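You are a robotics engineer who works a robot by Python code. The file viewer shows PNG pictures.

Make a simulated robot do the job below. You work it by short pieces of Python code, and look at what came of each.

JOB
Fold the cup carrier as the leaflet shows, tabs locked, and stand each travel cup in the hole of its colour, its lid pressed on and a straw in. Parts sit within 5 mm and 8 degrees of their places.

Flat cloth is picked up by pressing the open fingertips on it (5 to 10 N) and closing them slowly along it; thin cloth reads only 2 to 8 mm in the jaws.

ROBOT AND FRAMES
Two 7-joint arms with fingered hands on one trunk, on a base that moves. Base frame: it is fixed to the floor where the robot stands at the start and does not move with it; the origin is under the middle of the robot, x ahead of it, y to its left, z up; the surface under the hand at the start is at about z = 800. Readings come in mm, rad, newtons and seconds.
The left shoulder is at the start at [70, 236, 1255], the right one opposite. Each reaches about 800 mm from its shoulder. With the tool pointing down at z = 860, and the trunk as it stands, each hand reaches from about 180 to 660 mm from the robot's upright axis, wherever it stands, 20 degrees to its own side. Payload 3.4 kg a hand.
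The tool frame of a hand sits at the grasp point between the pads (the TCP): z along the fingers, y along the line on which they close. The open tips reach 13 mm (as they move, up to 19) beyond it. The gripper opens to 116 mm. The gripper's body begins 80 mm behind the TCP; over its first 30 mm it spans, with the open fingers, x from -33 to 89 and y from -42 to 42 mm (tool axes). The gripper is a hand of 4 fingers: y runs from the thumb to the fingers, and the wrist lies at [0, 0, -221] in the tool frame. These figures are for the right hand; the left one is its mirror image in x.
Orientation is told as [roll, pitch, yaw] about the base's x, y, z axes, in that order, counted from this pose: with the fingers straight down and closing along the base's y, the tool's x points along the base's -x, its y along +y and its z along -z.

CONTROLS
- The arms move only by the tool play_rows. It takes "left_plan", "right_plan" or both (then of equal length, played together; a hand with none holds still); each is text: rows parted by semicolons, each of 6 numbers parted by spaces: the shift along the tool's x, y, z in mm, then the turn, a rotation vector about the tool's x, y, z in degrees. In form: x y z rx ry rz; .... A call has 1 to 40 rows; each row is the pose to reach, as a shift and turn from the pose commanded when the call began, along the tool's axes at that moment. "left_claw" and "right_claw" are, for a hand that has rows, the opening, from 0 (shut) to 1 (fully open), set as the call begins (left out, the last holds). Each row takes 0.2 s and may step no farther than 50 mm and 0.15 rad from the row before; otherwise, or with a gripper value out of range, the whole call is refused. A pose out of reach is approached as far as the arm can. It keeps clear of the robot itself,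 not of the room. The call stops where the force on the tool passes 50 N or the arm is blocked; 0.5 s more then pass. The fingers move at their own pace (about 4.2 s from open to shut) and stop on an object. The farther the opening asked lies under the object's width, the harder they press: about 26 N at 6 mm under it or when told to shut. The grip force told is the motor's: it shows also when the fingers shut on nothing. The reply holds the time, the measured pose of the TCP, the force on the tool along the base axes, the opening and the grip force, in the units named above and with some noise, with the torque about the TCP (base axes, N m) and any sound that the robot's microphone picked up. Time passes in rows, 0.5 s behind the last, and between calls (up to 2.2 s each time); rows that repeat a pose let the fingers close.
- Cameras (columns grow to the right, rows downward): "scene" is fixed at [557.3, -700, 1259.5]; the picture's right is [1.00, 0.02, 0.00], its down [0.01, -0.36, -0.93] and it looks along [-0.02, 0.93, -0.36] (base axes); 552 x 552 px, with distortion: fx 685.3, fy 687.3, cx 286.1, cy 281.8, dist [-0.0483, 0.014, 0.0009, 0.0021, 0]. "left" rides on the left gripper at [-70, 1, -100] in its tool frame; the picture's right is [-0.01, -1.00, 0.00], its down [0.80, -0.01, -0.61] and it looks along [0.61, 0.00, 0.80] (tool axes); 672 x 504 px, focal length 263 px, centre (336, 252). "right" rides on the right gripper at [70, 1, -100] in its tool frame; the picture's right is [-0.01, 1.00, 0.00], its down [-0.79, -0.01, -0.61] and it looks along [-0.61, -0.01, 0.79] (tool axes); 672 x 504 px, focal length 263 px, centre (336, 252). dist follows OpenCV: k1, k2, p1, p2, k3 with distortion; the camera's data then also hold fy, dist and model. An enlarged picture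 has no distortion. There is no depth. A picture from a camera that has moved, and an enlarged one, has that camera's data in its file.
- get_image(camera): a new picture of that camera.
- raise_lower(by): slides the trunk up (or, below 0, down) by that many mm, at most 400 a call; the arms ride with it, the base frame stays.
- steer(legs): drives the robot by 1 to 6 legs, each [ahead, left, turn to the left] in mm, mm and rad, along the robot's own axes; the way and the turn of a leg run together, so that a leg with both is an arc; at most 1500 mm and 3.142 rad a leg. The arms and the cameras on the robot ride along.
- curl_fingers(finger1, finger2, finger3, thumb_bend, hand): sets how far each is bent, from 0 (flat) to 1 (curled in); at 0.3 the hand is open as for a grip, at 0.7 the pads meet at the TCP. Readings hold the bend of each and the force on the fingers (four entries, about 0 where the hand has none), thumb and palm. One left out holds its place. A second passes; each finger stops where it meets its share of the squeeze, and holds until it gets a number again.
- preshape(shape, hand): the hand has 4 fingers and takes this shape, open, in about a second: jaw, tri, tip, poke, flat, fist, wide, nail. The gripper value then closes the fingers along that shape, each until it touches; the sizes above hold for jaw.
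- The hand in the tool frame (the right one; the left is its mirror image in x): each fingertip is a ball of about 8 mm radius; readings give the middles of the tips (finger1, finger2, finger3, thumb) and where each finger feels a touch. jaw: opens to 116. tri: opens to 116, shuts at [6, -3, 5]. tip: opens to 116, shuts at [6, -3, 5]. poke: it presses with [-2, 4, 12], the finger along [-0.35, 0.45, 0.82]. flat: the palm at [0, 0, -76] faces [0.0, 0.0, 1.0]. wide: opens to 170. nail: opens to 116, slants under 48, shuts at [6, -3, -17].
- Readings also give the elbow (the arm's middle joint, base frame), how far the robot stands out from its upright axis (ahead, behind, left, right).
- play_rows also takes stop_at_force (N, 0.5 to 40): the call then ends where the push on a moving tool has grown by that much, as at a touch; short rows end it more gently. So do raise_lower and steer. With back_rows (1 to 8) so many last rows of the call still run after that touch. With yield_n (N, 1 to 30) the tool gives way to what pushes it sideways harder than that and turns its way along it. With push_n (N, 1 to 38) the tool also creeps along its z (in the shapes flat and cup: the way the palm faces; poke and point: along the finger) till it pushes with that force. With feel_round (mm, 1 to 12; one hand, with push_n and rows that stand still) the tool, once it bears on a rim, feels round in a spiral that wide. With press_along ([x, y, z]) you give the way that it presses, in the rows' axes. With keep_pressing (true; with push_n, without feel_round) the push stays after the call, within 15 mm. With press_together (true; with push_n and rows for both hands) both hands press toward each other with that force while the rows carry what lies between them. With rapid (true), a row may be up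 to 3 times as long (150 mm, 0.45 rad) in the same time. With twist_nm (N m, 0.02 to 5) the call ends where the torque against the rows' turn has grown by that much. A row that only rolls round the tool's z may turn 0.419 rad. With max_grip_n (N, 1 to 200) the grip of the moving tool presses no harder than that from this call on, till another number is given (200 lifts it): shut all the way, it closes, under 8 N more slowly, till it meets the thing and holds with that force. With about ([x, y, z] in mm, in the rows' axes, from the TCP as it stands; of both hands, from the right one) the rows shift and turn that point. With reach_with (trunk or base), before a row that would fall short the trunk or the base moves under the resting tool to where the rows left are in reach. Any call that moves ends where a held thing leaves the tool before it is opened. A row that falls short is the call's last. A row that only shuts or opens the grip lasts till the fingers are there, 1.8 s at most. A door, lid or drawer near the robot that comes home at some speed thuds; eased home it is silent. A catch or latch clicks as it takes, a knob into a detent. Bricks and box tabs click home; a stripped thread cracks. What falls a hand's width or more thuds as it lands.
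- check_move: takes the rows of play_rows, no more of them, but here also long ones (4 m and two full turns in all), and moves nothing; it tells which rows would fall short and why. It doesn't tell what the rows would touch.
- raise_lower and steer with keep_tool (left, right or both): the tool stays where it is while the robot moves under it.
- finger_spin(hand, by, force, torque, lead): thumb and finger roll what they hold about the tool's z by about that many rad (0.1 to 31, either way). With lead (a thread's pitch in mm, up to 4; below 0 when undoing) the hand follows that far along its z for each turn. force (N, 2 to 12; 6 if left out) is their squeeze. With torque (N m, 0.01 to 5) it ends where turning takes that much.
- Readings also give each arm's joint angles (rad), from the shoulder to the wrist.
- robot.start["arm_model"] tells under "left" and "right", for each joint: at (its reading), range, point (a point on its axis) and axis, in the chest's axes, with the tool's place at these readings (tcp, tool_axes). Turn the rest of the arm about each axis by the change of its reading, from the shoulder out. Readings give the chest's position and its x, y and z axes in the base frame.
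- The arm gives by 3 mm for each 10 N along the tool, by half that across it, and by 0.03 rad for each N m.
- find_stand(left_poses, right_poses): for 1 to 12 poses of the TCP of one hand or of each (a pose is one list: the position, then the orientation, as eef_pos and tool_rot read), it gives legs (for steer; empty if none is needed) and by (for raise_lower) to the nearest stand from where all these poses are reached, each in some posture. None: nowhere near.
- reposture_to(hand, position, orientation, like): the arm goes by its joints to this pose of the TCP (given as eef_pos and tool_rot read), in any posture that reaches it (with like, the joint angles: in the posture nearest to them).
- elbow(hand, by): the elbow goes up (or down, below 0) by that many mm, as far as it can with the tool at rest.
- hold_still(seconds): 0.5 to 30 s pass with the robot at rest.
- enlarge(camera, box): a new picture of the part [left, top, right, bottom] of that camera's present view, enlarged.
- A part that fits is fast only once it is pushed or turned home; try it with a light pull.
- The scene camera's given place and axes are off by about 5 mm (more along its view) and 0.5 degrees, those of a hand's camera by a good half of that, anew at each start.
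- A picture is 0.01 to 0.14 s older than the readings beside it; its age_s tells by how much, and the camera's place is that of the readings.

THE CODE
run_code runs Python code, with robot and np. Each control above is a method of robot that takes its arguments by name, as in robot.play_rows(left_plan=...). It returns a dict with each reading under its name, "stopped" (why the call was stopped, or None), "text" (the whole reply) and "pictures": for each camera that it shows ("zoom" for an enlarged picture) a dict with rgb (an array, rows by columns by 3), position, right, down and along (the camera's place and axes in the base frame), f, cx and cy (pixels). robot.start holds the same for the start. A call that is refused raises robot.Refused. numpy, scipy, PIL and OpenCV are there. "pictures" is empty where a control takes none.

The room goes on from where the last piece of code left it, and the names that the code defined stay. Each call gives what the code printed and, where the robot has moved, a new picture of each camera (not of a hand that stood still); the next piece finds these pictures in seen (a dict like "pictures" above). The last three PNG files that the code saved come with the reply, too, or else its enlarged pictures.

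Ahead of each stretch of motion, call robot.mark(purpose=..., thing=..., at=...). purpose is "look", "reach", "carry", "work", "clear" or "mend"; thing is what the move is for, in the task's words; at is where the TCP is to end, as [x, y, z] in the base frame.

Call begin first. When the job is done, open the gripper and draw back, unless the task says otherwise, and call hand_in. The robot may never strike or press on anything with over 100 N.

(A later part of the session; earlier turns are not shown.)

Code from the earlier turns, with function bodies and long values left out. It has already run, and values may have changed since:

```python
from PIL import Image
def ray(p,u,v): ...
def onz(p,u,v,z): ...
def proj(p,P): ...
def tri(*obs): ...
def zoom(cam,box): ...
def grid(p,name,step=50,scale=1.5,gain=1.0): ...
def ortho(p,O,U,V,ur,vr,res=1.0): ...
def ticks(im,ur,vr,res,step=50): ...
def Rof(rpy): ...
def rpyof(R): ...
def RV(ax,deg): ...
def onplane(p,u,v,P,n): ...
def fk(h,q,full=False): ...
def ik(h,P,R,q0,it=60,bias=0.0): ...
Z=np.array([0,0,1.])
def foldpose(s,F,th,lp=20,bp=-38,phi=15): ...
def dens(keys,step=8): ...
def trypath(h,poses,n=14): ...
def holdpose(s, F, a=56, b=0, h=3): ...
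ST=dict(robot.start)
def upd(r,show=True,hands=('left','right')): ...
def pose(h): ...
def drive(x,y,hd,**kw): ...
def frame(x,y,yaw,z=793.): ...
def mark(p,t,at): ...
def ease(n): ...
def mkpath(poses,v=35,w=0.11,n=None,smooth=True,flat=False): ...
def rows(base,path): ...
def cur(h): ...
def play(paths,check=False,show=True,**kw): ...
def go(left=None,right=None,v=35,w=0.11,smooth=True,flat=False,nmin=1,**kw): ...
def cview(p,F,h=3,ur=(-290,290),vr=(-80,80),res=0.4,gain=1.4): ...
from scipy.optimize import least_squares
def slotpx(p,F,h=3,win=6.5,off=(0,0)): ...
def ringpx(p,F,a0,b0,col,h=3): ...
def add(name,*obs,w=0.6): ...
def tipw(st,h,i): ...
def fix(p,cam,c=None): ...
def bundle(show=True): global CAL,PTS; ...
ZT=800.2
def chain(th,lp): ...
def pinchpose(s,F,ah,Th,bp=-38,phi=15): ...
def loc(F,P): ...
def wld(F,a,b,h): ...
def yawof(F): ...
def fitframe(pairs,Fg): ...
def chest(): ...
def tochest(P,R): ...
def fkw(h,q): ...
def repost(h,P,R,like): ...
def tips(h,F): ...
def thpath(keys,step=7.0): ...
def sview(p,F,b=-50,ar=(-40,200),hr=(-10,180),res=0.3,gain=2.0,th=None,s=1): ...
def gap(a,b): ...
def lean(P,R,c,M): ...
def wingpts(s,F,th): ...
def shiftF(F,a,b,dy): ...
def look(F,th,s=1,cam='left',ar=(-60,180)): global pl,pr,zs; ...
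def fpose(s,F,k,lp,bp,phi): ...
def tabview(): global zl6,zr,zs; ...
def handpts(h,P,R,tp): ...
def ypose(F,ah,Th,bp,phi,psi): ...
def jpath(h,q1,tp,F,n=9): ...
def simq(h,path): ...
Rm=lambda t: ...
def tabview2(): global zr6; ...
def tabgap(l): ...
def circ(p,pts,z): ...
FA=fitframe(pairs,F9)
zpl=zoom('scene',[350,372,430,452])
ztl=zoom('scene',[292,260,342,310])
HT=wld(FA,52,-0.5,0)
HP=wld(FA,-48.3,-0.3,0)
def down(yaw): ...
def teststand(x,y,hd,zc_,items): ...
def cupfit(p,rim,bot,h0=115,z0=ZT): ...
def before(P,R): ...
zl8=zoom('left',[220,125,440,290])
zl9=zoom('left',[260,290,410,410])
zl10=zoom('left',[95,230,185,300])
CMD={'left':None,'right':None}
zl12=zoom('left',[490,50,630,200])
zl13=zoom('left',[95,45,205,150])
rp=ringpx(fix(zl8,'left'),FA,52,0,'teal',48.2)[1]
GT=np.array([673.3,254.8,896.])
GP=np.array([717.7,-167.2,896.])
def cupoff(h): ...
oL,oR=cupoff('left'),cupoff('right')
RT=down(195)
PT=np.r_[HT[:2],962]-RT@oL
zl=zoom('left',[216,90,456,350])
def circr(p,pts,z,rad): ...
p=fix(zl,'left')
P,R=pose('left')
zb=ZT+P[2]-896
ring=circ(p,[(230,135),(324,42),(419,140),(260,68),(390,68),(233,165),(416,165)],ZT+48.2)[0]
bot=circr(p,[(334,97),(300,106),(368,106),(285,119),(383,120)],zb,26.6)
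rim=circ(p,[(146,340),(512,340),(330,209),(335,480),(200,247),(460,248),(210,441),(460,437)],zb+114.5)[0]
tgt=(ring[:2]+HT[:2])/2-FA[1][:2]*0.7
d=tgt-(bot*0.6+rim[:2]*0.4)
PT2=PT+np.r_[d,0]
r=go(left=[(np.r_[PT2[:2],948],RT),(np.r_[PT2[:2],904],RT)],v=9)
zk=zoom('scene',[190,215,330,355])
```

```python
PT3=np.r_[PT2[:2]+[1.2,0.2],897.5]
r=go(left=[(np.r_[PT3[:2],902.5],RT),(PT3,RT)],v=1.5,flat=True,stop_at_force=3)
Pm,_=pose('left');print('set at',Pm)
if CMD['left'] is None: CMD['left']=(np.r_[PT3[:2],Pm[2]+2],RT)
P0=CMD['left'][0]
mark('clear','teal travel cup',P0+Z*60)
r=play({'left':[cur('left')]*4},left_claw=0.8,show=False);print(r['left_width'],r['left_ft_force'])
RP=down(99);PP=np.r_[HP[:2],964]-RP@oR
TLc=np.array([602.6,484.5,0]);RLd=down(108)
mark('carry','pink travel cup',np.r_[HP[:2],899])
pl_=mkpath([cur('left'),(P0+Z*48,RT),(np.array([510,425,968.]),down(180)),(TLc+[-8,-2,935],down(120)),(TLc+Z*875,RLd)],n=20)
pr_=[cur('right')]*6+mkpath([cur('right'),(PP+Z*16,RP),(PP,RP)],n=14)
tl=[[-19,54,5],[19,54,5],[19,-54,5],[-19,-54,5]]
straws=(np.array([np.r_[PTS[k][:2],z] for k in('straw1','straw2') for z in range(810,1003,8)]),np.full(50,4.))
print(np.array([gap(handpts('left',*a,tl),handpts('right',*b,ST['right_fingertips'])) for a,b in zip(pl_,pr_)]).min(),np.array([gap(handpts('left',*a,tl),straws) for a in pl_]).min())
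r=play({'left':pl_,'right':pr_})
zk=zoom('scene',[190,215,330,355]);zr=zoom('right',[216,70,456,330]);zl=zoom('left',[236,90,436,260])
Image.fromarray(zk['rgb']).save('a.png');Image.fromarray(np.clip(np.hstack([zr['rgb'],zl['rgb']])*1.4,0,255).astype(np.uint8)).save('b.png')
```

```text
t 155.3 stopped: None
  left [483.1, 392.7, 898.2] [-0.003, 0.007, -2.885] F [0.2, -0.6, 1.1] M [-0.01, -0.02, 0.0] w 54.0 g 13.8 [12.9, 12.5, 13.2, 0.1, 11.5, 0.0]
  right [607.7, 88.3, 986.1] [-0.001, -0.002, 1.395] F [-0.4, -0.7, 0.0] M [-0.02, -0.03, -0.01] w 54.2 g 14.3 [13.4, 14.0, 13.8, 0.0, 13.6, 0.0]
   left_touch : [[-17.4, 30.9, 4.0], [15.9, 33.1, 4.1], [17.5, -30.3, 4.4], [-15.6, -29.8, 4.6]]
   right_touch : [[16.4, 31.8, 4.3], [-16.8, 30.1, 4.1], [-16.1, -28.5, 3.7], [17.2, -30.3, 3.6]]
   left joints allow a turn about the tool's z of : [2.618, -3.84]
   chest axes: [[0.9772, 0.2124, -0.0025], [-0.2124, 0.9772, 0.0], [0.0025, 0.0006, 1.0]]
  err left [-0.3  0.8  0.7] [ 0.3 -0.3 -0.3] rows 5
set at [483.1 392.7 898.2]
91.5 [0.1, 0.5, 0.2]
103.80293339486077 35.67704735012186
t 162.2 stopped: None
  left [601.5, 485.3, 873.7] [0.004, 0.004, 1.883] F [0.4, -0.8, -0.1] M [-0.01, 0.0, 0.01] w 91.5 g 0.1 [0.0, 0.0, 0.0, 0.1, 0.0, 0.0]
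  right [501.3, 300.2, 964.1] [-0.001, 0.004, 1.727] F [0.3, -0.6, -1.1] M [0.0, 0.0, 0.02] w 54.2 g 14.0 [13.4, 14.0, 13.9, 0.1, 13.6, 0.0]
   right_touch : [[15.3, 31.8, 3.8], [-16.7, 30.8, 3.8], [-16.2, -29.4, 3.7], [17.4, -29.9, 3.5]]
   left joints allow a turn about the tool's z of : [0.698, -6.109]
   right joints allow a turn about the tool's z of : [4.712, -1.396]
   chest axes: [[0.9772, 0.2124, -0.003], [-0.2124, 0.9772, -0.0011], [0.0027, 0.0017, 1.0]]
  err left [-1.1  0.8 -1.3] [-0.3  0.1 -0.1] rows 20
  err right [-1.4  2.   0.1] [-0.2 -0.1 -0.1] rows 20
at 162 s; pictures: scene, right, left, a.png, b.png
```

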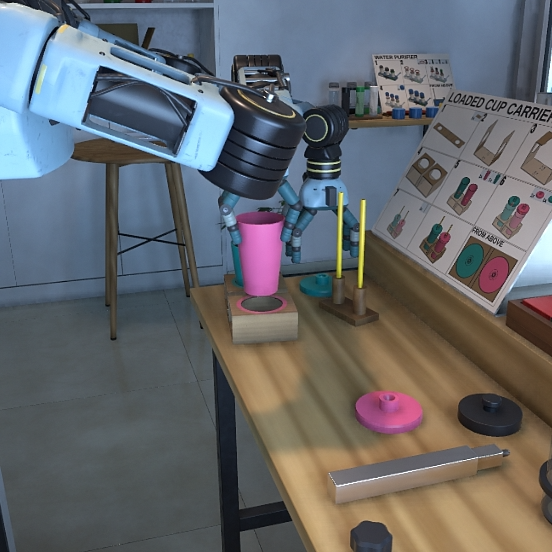

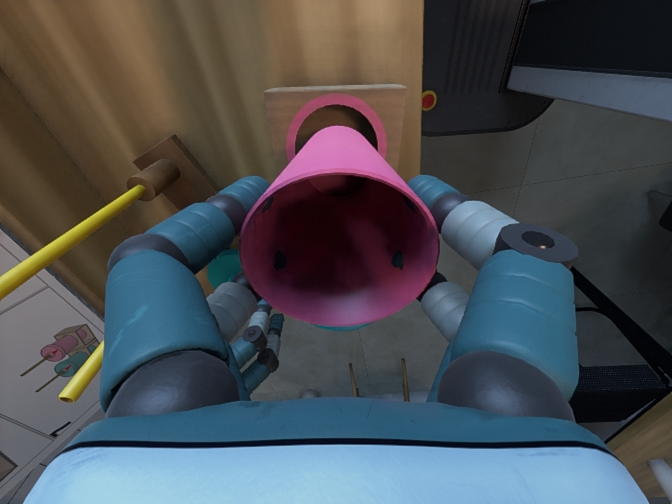

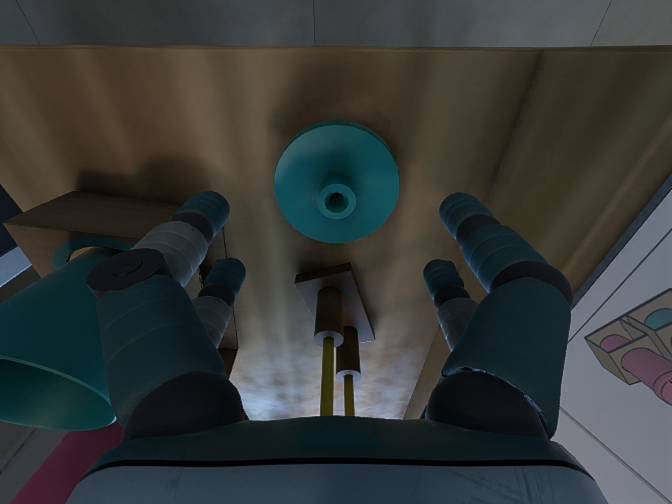

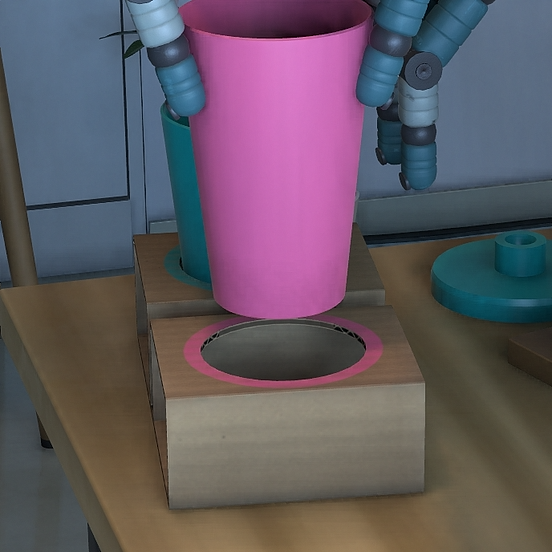

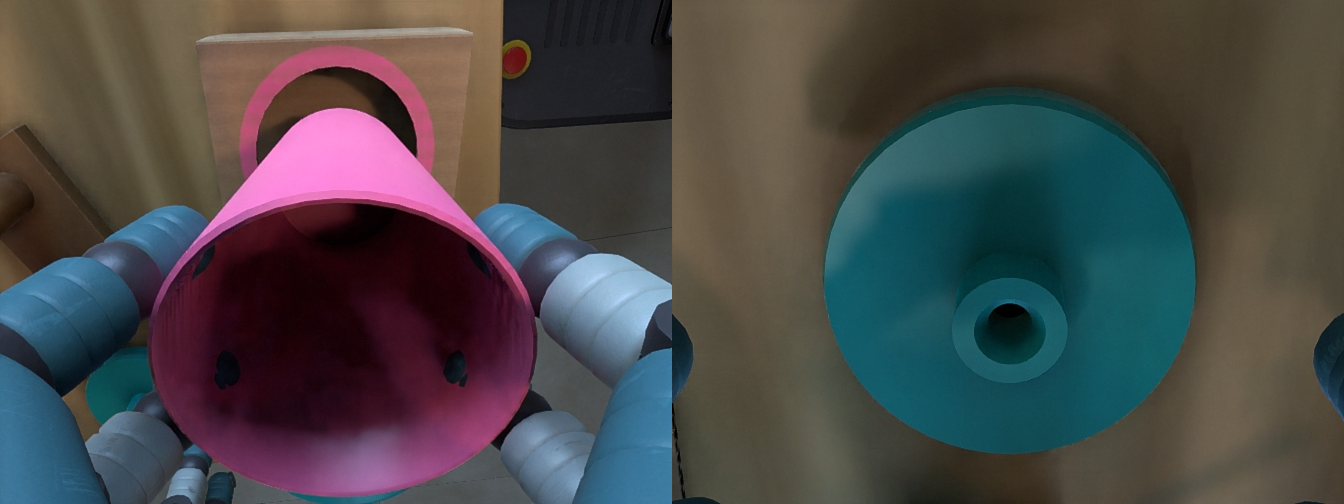

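```python
p=fix(zr,'right');P,R=pose('right');zb=ZT+P[2]-897
ring=circ(p,[(239,145),(337,47),(434,148),(272,71),(402,72),(243,173),(432,170)],ZT+48.2)[0]
bot=circr(p,[(341,108),(310,115),(372,115),(294,126),(388,127)],zb,26.6)
rim=circ(p,[(149,340),(538,338),(341,191),(345,496),(200,240),(485,237),(210,458),(480,455)],zb+114.5)[0]
print(ring,bot,rim,HP)
pL=fix(zl,'left');print('teal lid',circ(pL,[(152,275),(524,275),(338,454),(200,395),(476,395)],ZT+10)[0],circ(pL,[(280,330),(396,330),(338,278),(338,383)],825)[0])
tgt=(ring[:2]*0.6+HP[:2]*0.4)+FA[1][:2]*0.5;d=tgt-(bot*0.6+rim[:2]*0.4);print(d)
PP2=PP+np.r_[d,0]
mark('carry','pink travel cup',np.r_[PP2[:2],899])
r=go(right=[(np.r_[PP2[:2],949],RP),(np.r_[PP2[:2],904],RP)],v=9)
zk=zoom('scene',[190,215,330,355]);Image.fromarray(zk['rgb']).save('a.png')
zr=zoom('right',[216,70,456,250]);Image.fromarray(zr['rgb']).save('b.png')
```

```text
[501.2 295.5  39.9] [499.3 298.8] [498.9 301.2  40. ] [502.1 296.7 800.2]
teal lid [601.8 484.5  40.7] [601.7 484.7  11.9]
[ 2.4 -3.3]
t 164.3 stopped: None
  left [601.6, 485.3, 873.8] [0.002, 0.004, 1.883] F [-0.1, 0.9, 0.6] M [-0.01, 0.0, 0.0] w 91.5 g 0.0 [0.0, 0.0, 0.0, 0.1, 0.0, 0.1]
  right [505.1, 294.3, 904.2] [-0.001, 0.001, 1.726] F [-0.5, -0.6, -0.3] M [0.0, 0.01, 0.01] w 54.2 g 14.0 [13.5, 14.1, 13.9, 0.0, 13.7, 0.0]
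   right_touch : [[16.3, 32.3, 4.5], [-17.2, 30.9, 4.2], [-16.5, -29.0, 3.3], [16.8, -29.9, 3.5]]
   right joints allow a turn about the tool's z of : [4.014, -1.396]
   chest axes: [[0.9772, 0.2124, -0.003], [-0.2124, 0.9772, -0.0011], [0.0027, 0.0017, 1.0]]
  err right [ 0.  -0.6  0.2] [-0.  -0.1 -0.1] rows 7
at 164 s; pictures: scene, right, a.png, b.png
```

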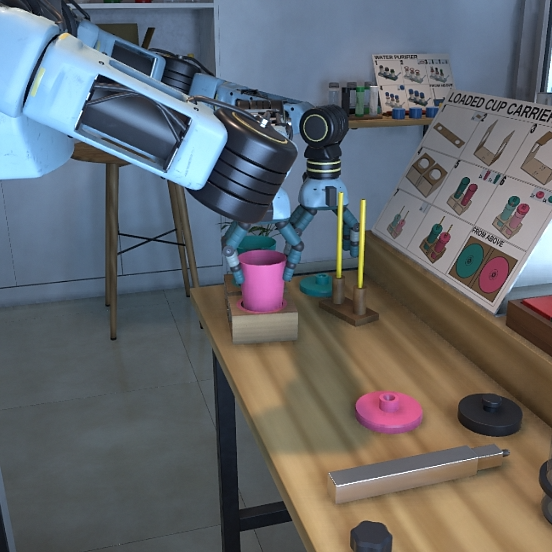

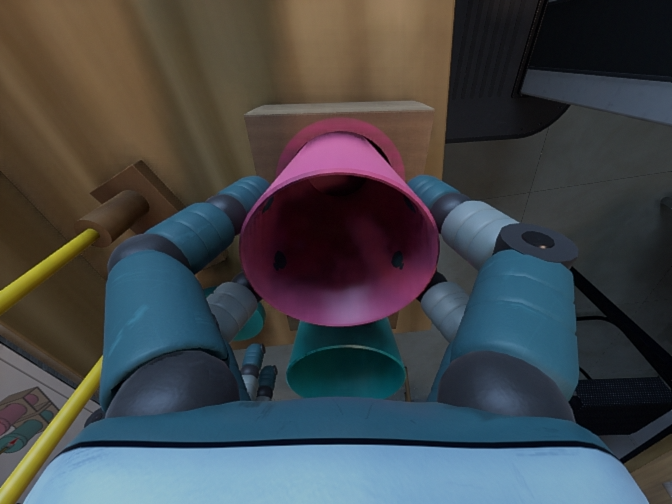

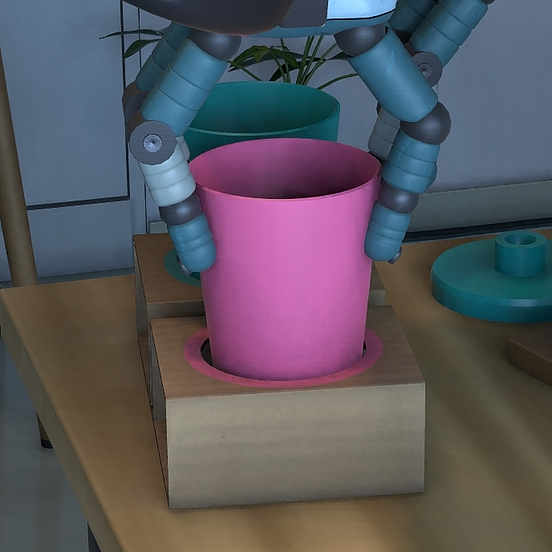

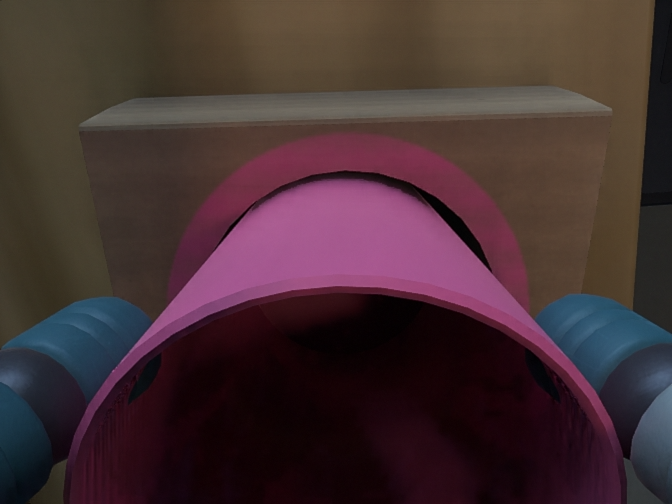

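```python
PP3=np.r_[PP2[:2]+[-1.5,0.4],898.6]
r=go(right=[(np.r_[PP3[:2],903],RP),(PP3,RP)],v=1.5,flat=True,stop_at_force=3)
Pm,_=pose('right');print('set at',Pm)
if CMD['right'] is None: CMD['right']=(np.r_[PP3[:2],Pm[2]],RP)
P0=CMD['right'][0]
mark('clear','pink travel cup',P0+Z*60)
r=play({'right':[cur('right')]*4},right_claw=0.8,show=False);print(r['right_width'],r['right_ft_force'])
PLc=np.array([672.8,51.4,0]);RPd=down(85)
mark('reach','pink lid',PLc+Z*814)
r=go(right=[(P0+Z*48,RP),(np.array([520,255,965.]),RP),(PLc+[-10,14,925],RPd),(PLc+Z*860,RPd)],v=26)
zk=zoom('scene',[190,215,330,355]);zr=zoom('right',[236,80,436,260])
Image.fromarray(zk['rgb']).save('a.png');Image.fromarray(zr['rgb']).save('b.png')
```

```text
t 165.9 stopped: None
  left [601.6, 485.3, 873.8] [0.002, 0.004, 1.883] F [-0.3, -0.4, -0.2] M [-0.02, -0.02, 0.0] w 91.5 g 0.1 [0.1, 0.1, 0.0, 0.0, 0.0, 0.1]
  right [502.4, 296.0, 897.7] [-0.001, 0.001, 1.726] F [0.1, -0.6, 0.0] M [0.01, -0.01, -0.01] w 54.2 g 14.4 [13.3, 13.9, 13.9, 0.0, 13.6, 0.0]
   right_touch : [[16.0, 31.8, 4.6], [-17.0, 30.8, 4.9], [-15.5, -28.5, 4.6], [17.0, -30.5, 4.3]]
   right joints allow a turn about the tool's z of : [4.014, -1.396]
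   chest axes: [[0.9772, 0.2124, -0.003], [-0.2124, 0.9772, -0.0011], [0.0027, 0.0017, 1.0]]
  err right [-1.2  0.7 -0.9] [-0.  -0.1 -0.1] rows 5
set at [502.4 296.  897.7]
93.5 [-1.2, -1.0, 1.1]
t 171.5 stopped: None
  left [601.8, 483.8, 874.8] [0.002, 0.003, 1.883] F [-0.8, -0.1, -0.5] M [0.02, 0.01, 0.01] w 91.5 g 0.0 [0.0, 0.0, 0.1, 0.0, 0.0, 0.1]
  right [670.3, 50.8, 860.5] [0.001, 0.005, 1.488] F [1.3, 0.0, 0.0] M [-0.04, -0.04, 0.0] w 93.5 g 0.0 [0.0, 0.1, 0.1, 0.0, 0.1, 0.1]
   right joints allow a turn about the tool's z of : [5.934, -0.873]
   chest axes: [[0.9772, 0.2124, -0.003], [-0.2124, 0.9772, -0.0001], [0.003, 0.0007, 1.0]]
  err right [-2.5 -0.6  0.5] [-0.3  0.1  0.3] rows 16
at 172 s; pictures: scene, right, a.png, b.png
```

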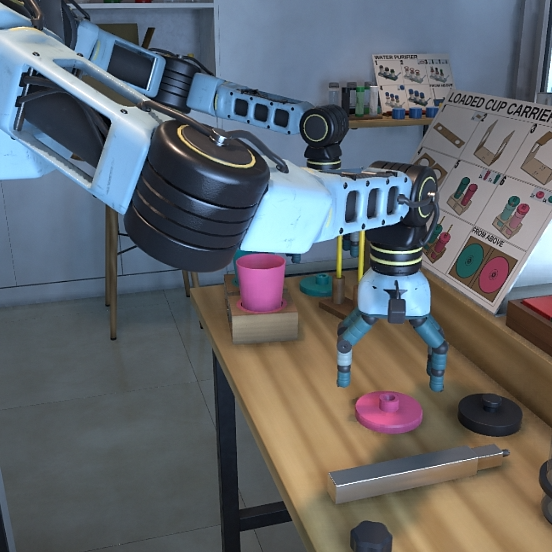

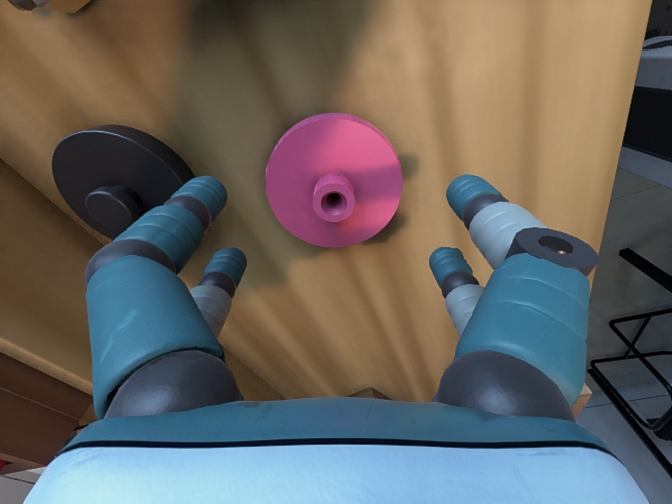

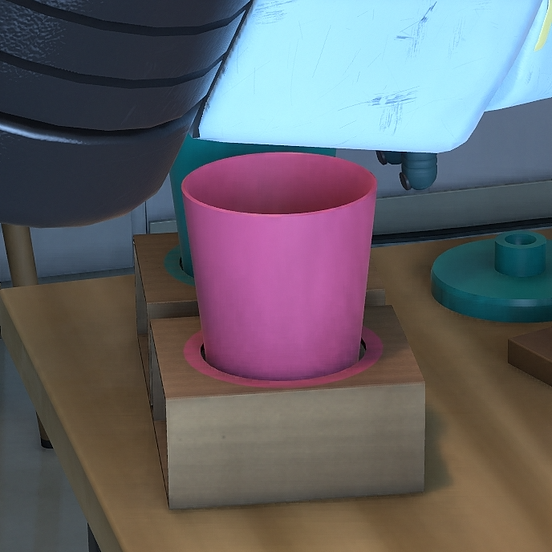

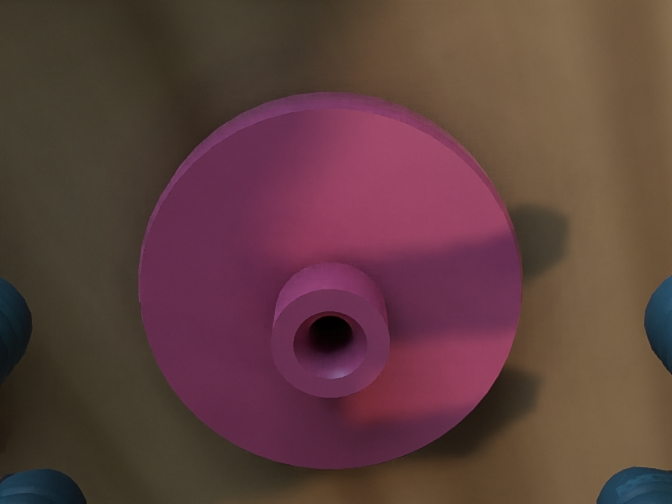

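```python
pR=fix(zr,'right');a=circ(pR,[(139,285),(522,285),(331,469),(190,410),(472,410)],ZT+10)[0];b=circ(pR,[(271,343),(390,343),(331,289),(331,398)],825)[0];print(a,b)
PLc=np.r_[(a[:2]+PLc[:2])/2,0];TLc=np.array([602.1,484.6,0])
mark('reach','lids',TLc+Z*814)
r=go(left=[(TLc+Z*819,RLd)],right=[(PLc+Z*819,RPd)],v=10)
eL=pose('left')[0]-cur('left')[0];eR=pose('right')[0]-cur('right')[0]
tl_=(TLc+Z*813.6-eL*[.7,.7,1],RLd);tr_=(PLc+Z*813.6-eR*[.7,.7,1],RPd)
r=go(left=[tl_],right=[tr_],v=2.2)
```

```text
[673.5  52.   41.2] [673.4  51.9  12. ]
t 173.2 stopped: None
  left [601.5, 485.8, 819.5] [-0.003, -0.002, 1.883] F [-0.1, -0.9, 0.0] M [0.04, 0.01, -0.01] w 91.5 g 0.1 [0.0, 0.1, 0.0, 0.1, 0.1, 0.0]
  right [672.7, 52.0, 820.2] [0.001, 0.005, 1.488] F [-0.4, 0.1, 0.0] M [-0.02, -0.01, -0.01] w 93.5 g 0.1 [0.0, 0.1, 0.0, 0.0, 0.1, 0.0]
   left joints allow a turn about the tool's z of : [0.524, -6.109]
   right joints allow a turn about the tool's z of : [5.934, -0.873]
   chest axes: [[0.9772, 0.2124, -0.0031], [-0.2124, 0.9772, 0.0], [0.003, 0.0007, 1.0]]
  err left [-0.6  1.2  0.5] [ 0.2 -0.1 -0.1] rows 6
  err right [-0.5  0.3  1.2] [-0.3  0.1  0.3] rows 6
t 174.6 stopped: None
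  left [602.5, 484.3, 812.7] [-0.005, -0.002, 1.883] F [0.1, 0.1, 0.2] M [0.03, 0.01, 0.01] w 91.5 g 0.2 [0.1, 0.0, 0.1, 0.0, 0.0, 0.0]
  right [673.3, 51.1, 812.8] [-0.001, 0.005, 1.488] F [1.1, -0.6, 0.3] M [0.01, 0.0, 0.03] w 93.5 g 0.0 [0.2, 0.0, 0.2, 0.0, 0.1, 0.0]
   left joints allow a turn about the tool's z of : [0.524, -6.109]
   right joints allow a turn about the tool's z of : [5.934, -0.873]
   chest axes: [[0.9772, 0.2124, -0.0031], [-0.2124, 0.9772, -0.0001], [0.003, 0.0008, 1.0]]
  err left [-0.   0.5 -0.4] [ 0.2 -0.2 -0.1] rows 4
  err right [-0.2 -0.4  0.4] [-0.3 -0.   0.3] rows 4
at 175 s; pictures: scene, right, left
```

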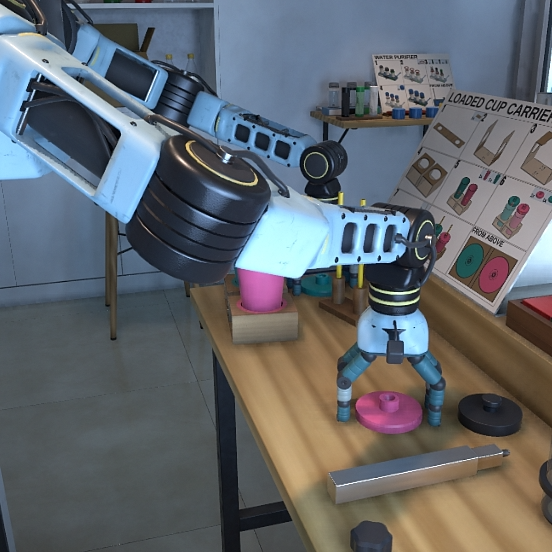

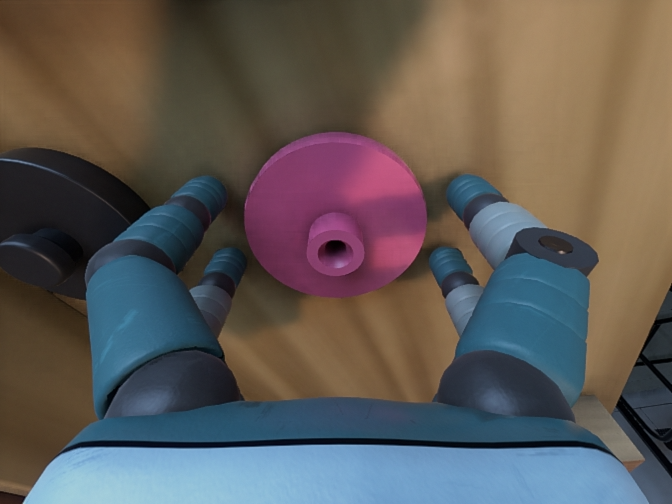

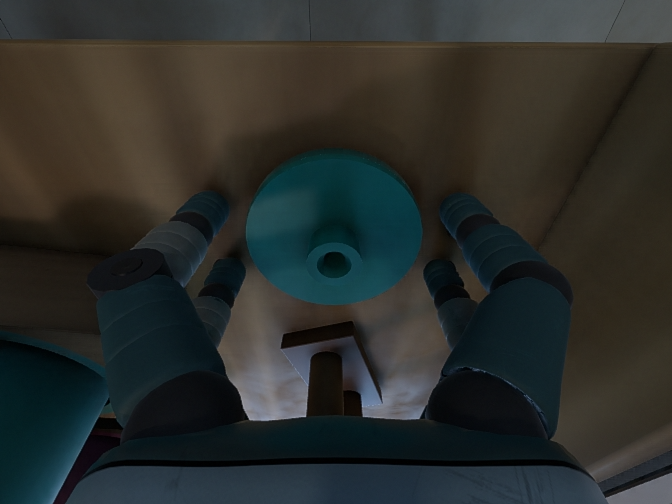

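```python
r=play({'left':[cur('left')]*3,'right':[cur('right')]*3},left_claw=0.0,right_claw=0.0,max_grip_n=16)
print(r['left_fingertips'],r['right_fingertips'])
zl=zoom('left',[226,135,446,320]);zr=zoom('right',[226,120,446,305])
def lidpose(h,p): return None
LID0={'left':(zl,pose('left')),'right':(zr,pose('right'))}
Image.fromarray(np.clip(np.hstack([zl['rgb'],zr['rgb']])*1.4,0,255).astype(np.uint8)).save('a.png')
```

```text
t 176.8 stopped: None
  left [602.7, 485.1, 813.9] [-0.007, -0.004, 1.884] F [0.5, -0.6, 2.5] M [0.04, -0.07, 0.01] w 66.8 g 15.3 [14.4, 14.6, 12.8, 0.1, 14.5, 0.0]
  right [673.3, 50.9, 813.3] [-0.001, 0.003, 1.486] F [-0.1, -0.8, 1.7] M [0.0, 0.0, 0.02] w 67.6 g 16.5 [13.8, 15.3, 13.7, 0.1, 14.8, 0.0]
   left_mean force : [0.04, -0.09, 0.86]
   left_touch : [[-15.4, 39.0, 6.0], [17.0, 38.3, 6.3], [16.2, -36.7, 5.4], [-18.0, -36.8, 7.5]]
   right_mean force : [-0.02, 0.21, 0.42]
   right_touch : [[16.4, 38.0, 4.9], [-16.6, 38.6, 5.4], [-15.6, -37.7, 5.0], [18.1, -36.2, 5.4]]
   left joints allow a turn about the tool's z of : [0.524, -6.109]
   right joints allow a turn about the tool's z of : [5.934, -0.873]
   chest axes: [[0.9772, 0.2124, -0.0025], [-0.2124, 0.9772, 0.0002], [0.0025, 0.0004, 1.0]]
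  err left [0.2 1.3 0.8] [ 0.3 -0.3 -0.1] rows 3
  err right [-0.2 -0.6  0.9] [-0.2 -0.   0.1] rows 3
[[-19.3, 43.7, 4.4], [18.2, 42.8, 4.9], [19.3, -41.1, 5.5], [-19.3, -41.0, 3.9]] [[18.6, 42.0, 4.8], [-18.6, 43.1, 5.2], [-19.4, -41.6, 4.5], [19.0, -41.9, 4.2]]
at 177 s; pictures: scene, right, left, a.png
```

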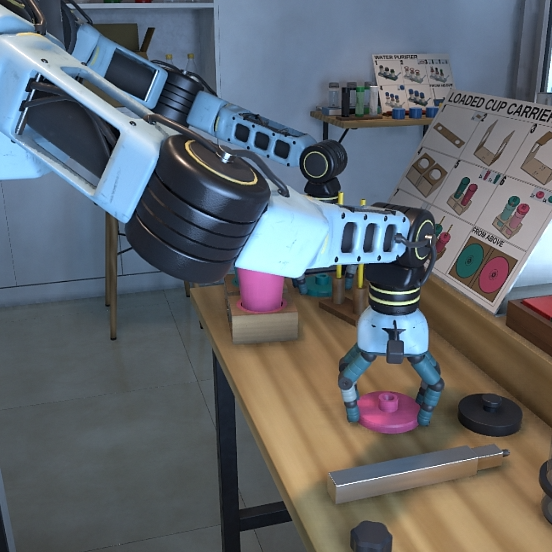

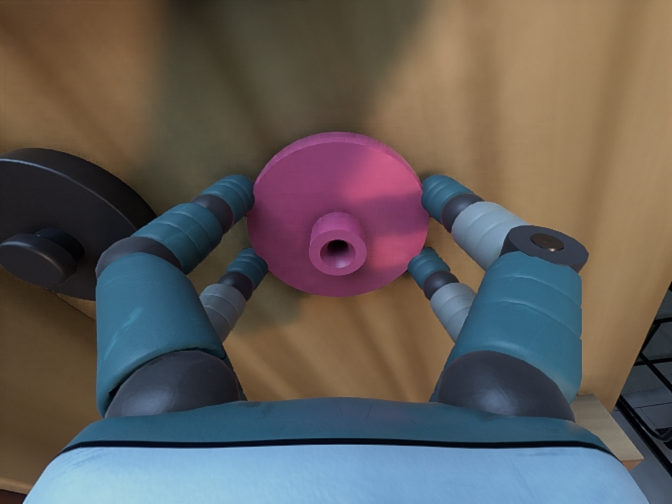

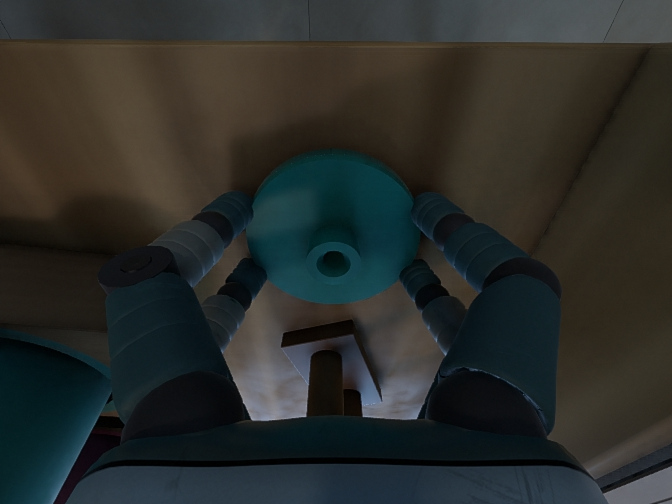

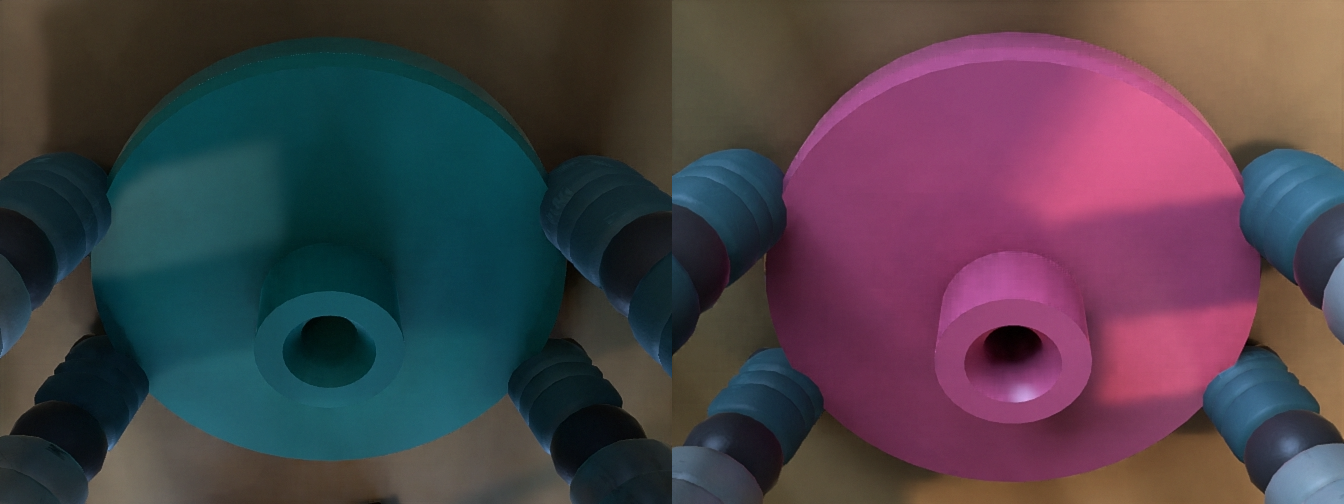

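```python
oL,oR=cupoff('left'),cupoff('right');print(oL,oR)
CT=np.array([486.6,393.5]);CP=np.array([501.0,296.0])
RLc=down(101);PT=np.r_[CT,972]-RLc@oL
P0=cur('left')[0];P1=cur('right')[0]
mark('carry','teal lid',np.r_[CT,923])
r=go(left=[(P0+Z*30,RLd),(P0+[-8,0,125],RLd),(np.array([545,445,978.]),down(104)),(PT,RLc)],right=[(P1+Z*30,RPd),(np.array([665,60,1010.]),RPd)],v=20)
zk=zoom('scene',[200,205,310,315]);zl=zoom('left',[226,105,446,320])
Image.fromarray(zk['rgb']).save('a.png');Image.fromarray(np.clip(zl['rgb']*1.6,0,255).astype(np.uint8)).save('b.png')
```

```text
[-0.7  1.   0. ] [-0.5  0.3  0. ]
t 178.0 stopped: stopped in row 4 (left hand): the held thing left the tool; the commanded pose is now the measured one
  left [601.1, 485.8, 867.1] [-0.007, -0.002, 1.885] F [-0.1, 0.2, -0.6] M [0.0, 0.0, -0.06] w 17.7 g 0.0 [0.0, 0.0, 0.0, 0.0, 0.1, 0.0]
  right [673.4, 50.1, 851.7] [-0.001, 0.005, 1.486] F [1.0, 0.2, 0.1] M [0.01, 0.01, 0.0] w 67.8 g 15.9 [13.6, 15.1, 13.3, 0.0, 14.6, 0.0]
   right_touch : [[15.9, 37.6, 4.9], [-16.5, 37.6, 4.9], [-15.8, -38.1, 4.7], [18.2, -36.2, 5.3]]
   left joints allow a turn about the tool's z of : [0.698, -6.109]
   right joints allow a turn about the tool's z of : [5.934, -0.873]
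   stopped in row 4 (left hand) : the held thing left the tool; the commanded pose is now the measured one
   stopped in row 4 (left hand): the held thing left the tool; the commanded pose is now the measured one
  err left [ 113.4   92.8 -104.9] [ 0.2 -0.4  7. ] rows 14
  err right [   8.4   -9.9 -158.3] [-0.3 -0.   0.1] rows 14
at 178 s; pictures: scene, right, left, a.png, b.png
```

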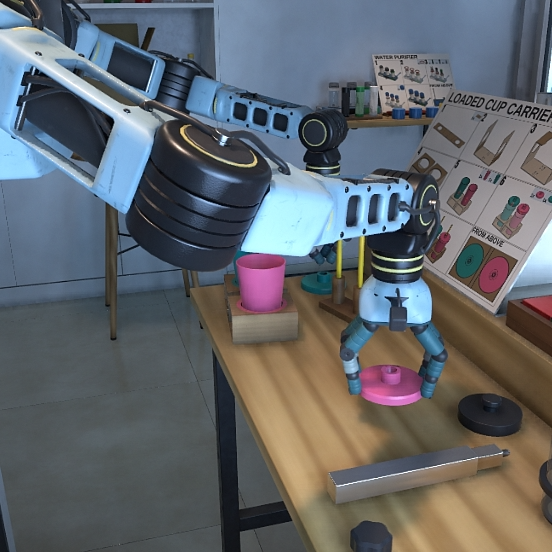

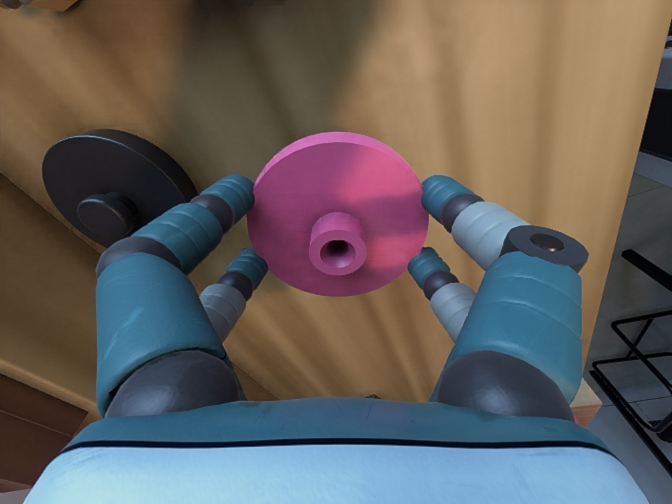

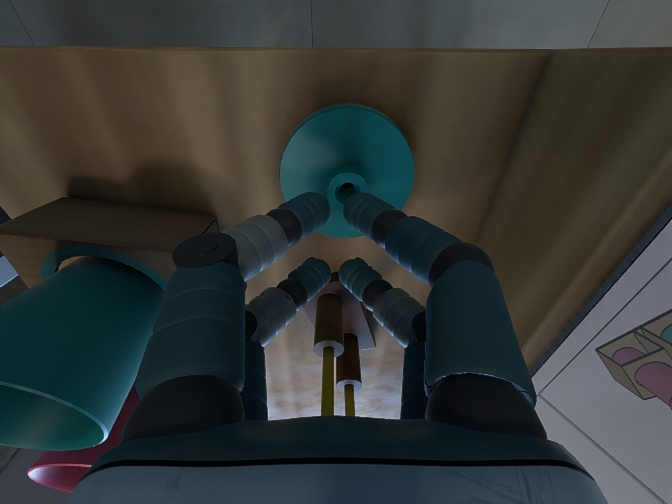

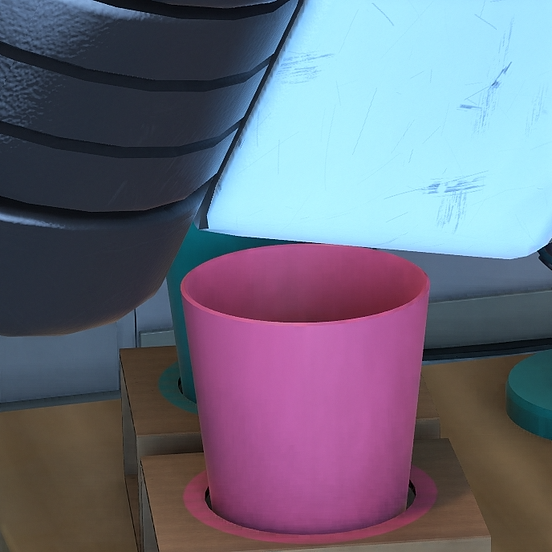

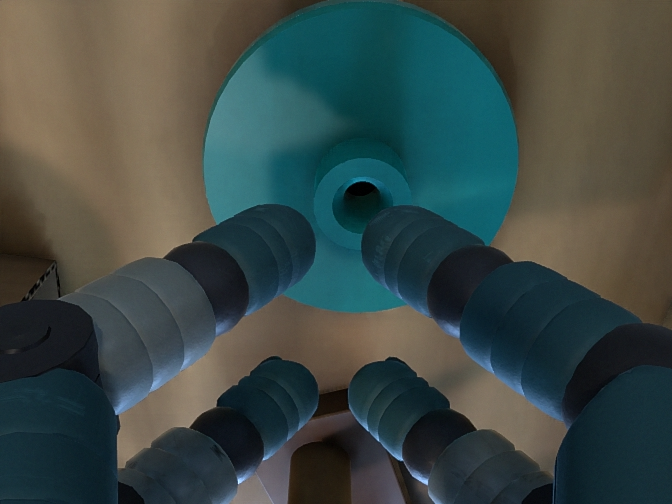

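```python
pL=fix(zl,'left');a=circ(pL,[(204,160),(519,155),(360,312),(290,297),(500,222)],ZT+10)[0];print(a,circ(pL,[(313,203),(412,200),(362,158),(350,249)],825)[0])
TLc=np.r_[a[:2]+[0.3,0],0]
c=circ(fix(zk,'scene'),[(180,281),(431,285),(305,244),(305,325),(220,255),(392,256),(220,312),(392,314)],917.2)[0];print('pink cup',c)
RPc=down(99);PP=np.r_[CP,972]-RPc@oR
P1=cur('right')[0]
mark('carry','pink lid',np.r_[CP,923])
r=go(left=[(TLc+Z*845,RLd)],right=[(P1+[-5,8,70],RPd),(np.array([580,185,985.]),down(92)),(PP,RPc)],v=20,left_claw=0.8)
zk=zoom('scene',[205,210,315,320]);zr=zoom('right',[226,95,446,310])
Image.fromarray(zk['rgb']).save('a.png');Image.fromarray(np.clip(zr['rgb']*1.3,0,255).astype(np.uint8)).save('b.png')
```

```text
[603.4 496.1  40.7] [603.4 496.   12. ]
pink cup [502.4 296.9  37.7]
t 182.9 stopped: None
  left [604.0, 497.8, 845.6] [-0.004, -0.002, 1.885] F [0.4, -0.3, -0.1] M [0.01, 0.01, 0.02] w 93.7 g 0.1 [0.0, 0.1, 0.0, 0.1, 0.0, 0.0]
  right [499.9, 296.7, 972.7] [0.0, 0.005, 1.729] F [0.1, -0.6, -0.9] M [0.01, -0.01, -0.01] w 67.7 g 16.2 [13.5, 15.5, 13.5, 0.1, 15.3, 0.0]
   right_touch : [[15.4, 38.3, 5.2], [-16.8, 38.8, 4.4], [-17.0, -38.0, 5.2], [18.3, -36.6, 5.5]]
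   left joints allow a turn about the tool's z of : [0.524, -6.283]
   right joints allow a turn about the tool's z of : [4.712, -1.396]
   chest axes: [[0.9772, 0.2124, -0.0031], [-0.2124, 0.9772, -0.0011], [0.0028, 0.0017, 1.0]]
  err left [0.3 1.7 0.6] [ 0.2 -0.2  0. ] rows 19
  err right [-1.5  1.2  0.7] [-0.3 -0.   0.1] rows 19
at 183 s; pictures: scene, right, left, a.png, b.png
```

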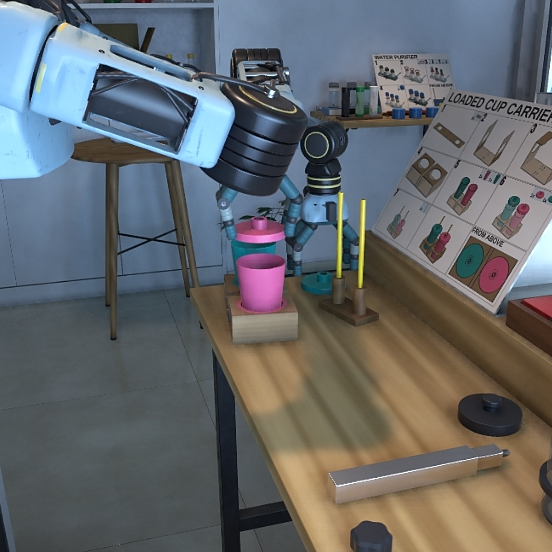

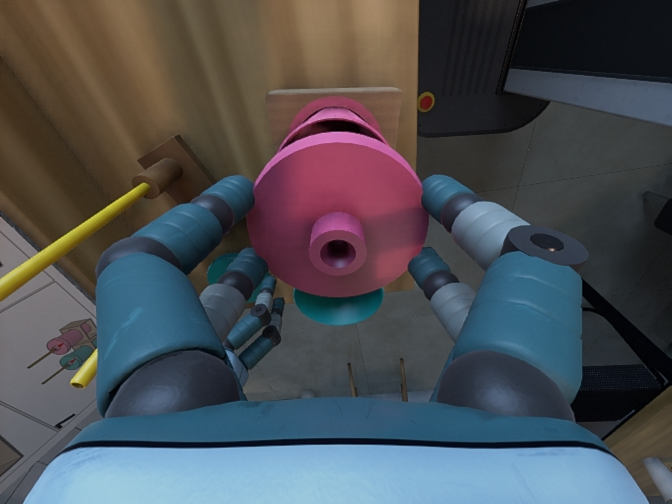

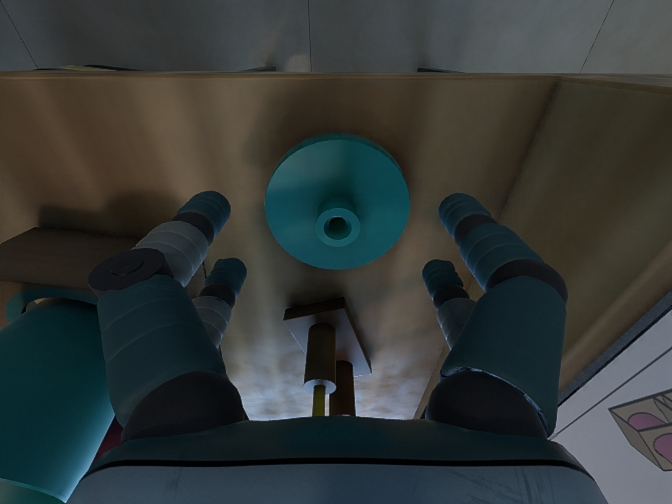

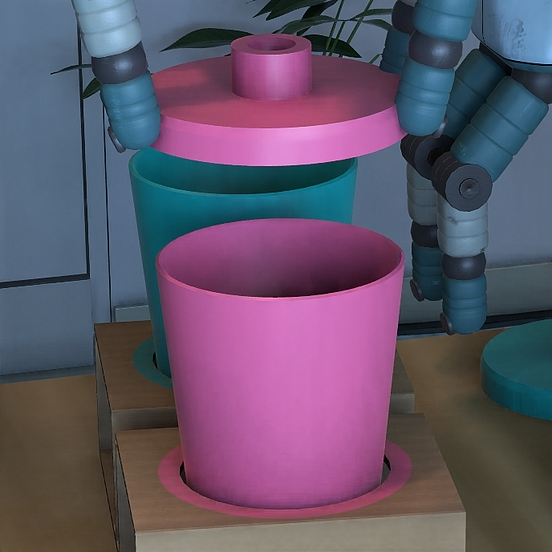

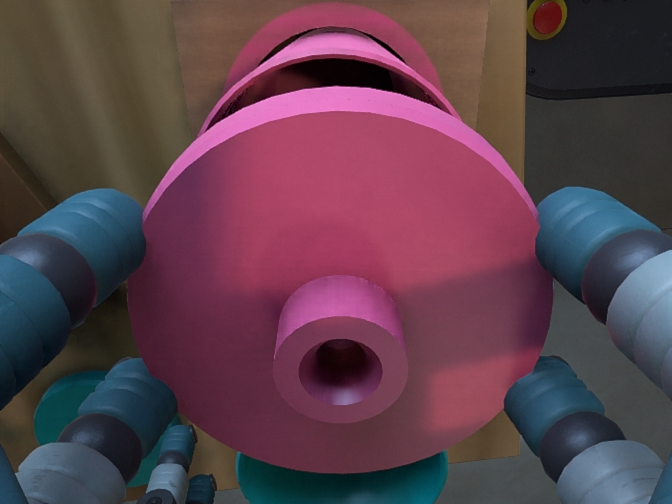

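```python
S14=dict(seen)
p=fix(zr,'right');P,R=pose('right')
cup=circr(p,[(333,48),(280,54),(390,57),(232,85),(430,84),(201,130),(460,122)],917.2,37.8)
lid=circr(p,[(338,86),(240,109),(440,110),(170,170),(510,168)],P[2]-13.1,41.5)
sp=circ(p,[(273,367),(408,367),(340,316),(340,423)],P[2]+11.7)[0]
print(cup,lid,sp,P+R@oR)
ps=fix(zk,'scene')
cs=circ(ps,[(157,258),(405,260),(281,218),(281,298)],917.2)[0];ls=onplane(ps,271.5,45,[0,297,0],np.array([0,1.,0]));print(cs,ls)
print('teal cup',circr(ps,[(130,165),(355,165),(243,197),(170,189),(315,189)],917.2,37.8))
d=np.array([((cup-lid)[0]+cs[0]-ls[0])/2,(cup-lid)[1]*0.5+(296.5-(P+R@oR)[1])*0.5]);print(d)
PP2=np.r_[PP[:2]+d,934.5]
r=go(right=[(PP2,RPc)],v=7)
zk=zoom('scene',[222,225,302,305]);zr=zoom('right',[226,95,446,310])
Image.fromarray(zk['rgb']).save('a.png');Image.fromarray(np.clip(zr['rgb']*1.3,0,255).astype(np.uint8)).save('b.png')
```

```text
[502.1 293.5] [499.9 295.8] [499.7 296.8  12.1] [499.5 297.2 972.7]
[502.6 297.9  37.5] [500.9 297.  984.3]
teal cup [485.2 394. ]
[ 1.9 -1.5]
t 184.8 stopped: None
  left [604.0, 497.8, 845.7] [-0.004, -0.002, 1.885] F [-0.3, 0.1, -0.4] M [-0.01, 0.01, 0.02] w 93.7 g 0.0 [0.0, 0.0, 0.0, 0.0, 0.0, 0.1]
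  right [501.8, 293.6, 932.9] [0.0, 0.005, 1.729] F [-0.6, 0.7, 1.0] M [0.02, 0.01, -0.02] w 67.7 g 16.9 [13.6, 15.7, 13.7, 0.1, 15.4, 0.0]
   right_touch : [[16.5, 38.6, 4.9], [-16.6, 37.7, 4.8], [-15.8, -38.4, 4.7], [18.4, -36.6, 4.7]]
   right joints allow a turn about the tool's z of : [4.887, -1.396]
   chest axes: [[0.9772, 0.2124, -0.003], [-0.2124, 0.9772, -0.0011], [0.0027, 0.0017, 1.0]]
  err right [-1.5 -0.4 -1.6] [-0.3 -0.   0.1] rows 6
at 185 s; pictures: scene, right, a.png, b.png
```

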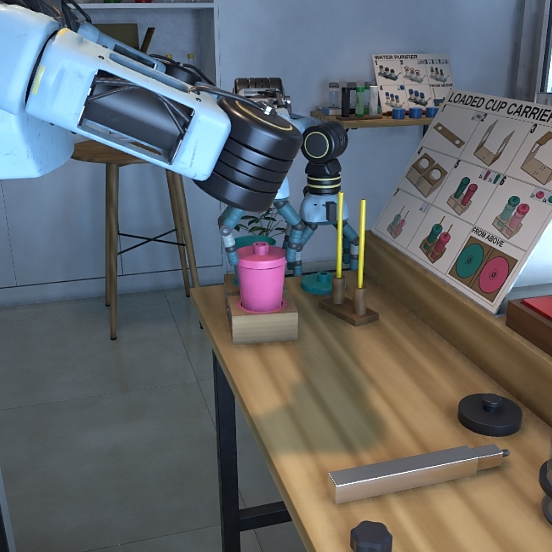

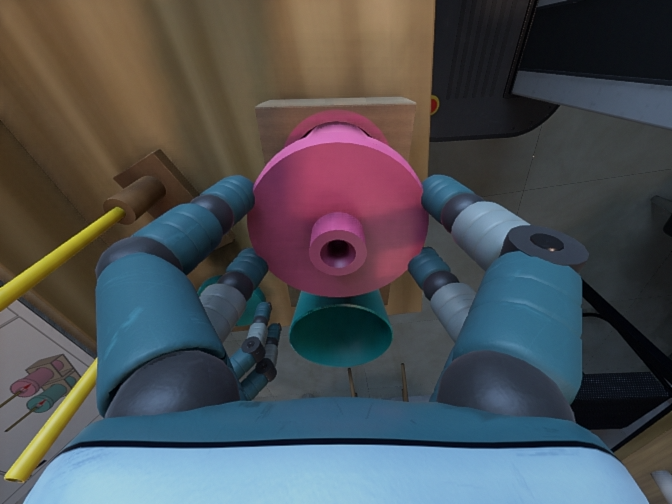

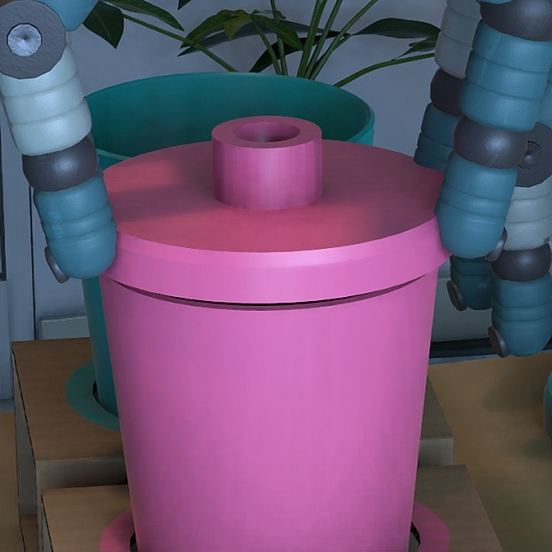

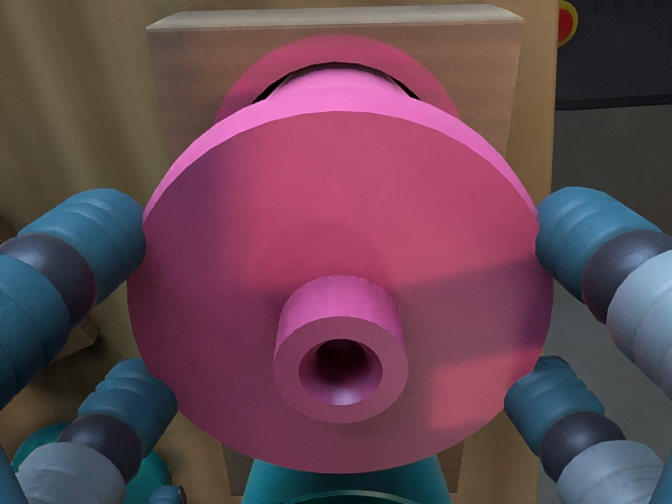

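```python
xy=PP2[:2]+[0.2,1.0]
mark('work','pink lid',np.r_[xy,922])
r=go(right=[(np.r_[xy,933],RPc),(np.r_[xy,921],RPc)],v=1.5,flat=True,stop_at_force=4)
zk=zoom('scene',[222,225,302,305]);Image.fromarray(zk['rgb']).save('a.png')
```

```text
t 187.5 stopped: stopped in row 10 (right hand): the force on the tool changed by as much as was asked; the commanded pose now lies on the row's line, as far along as the tool got
  left [604.0, 497.7, 845.7] [-0.004, -0.002, 1.885] F [-0.2, 0.5, 0.7] M [0.0, 0.01, -0.01] w 93.7 g 0.1 [0.0, 0.0, 0.0, 0.1, 0.0, 0.0]
  right [503.2, 295.5, 924.1] [-0.001, 0.004, 1.732] F [0.1, -0.2, 2.5] M [-0.01, 0.02, -0.01] w 67.7 g 16.0 [13.9, 15.9, 13.5, 0.0, 16.0, 0.0]
   right_touch : [[16.6, 37.4, 5.9], [-16.6, 37.6, 5.1], [-15.8, -37.5, 4.9], [17.6, -37.7, 5.2]]
   right joints allow a turn about the tool's z of : [4.887, -1.396]
   stopped in row 10 (right hand) : the force on the tool changed by as much as was asked; the commanded pose now lies on the row's line, as far along as the tool got
   stopped in row 10 (right hand): the force on the tool changed by as much as was asked; the commanded pose now lies on the row's line, as far along as the tool got
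  err right [-0.3  0.5  3.1] [-0.2 -0.1  0.2] rows 10
at 187 s; pictures: scene, right, a.png
```

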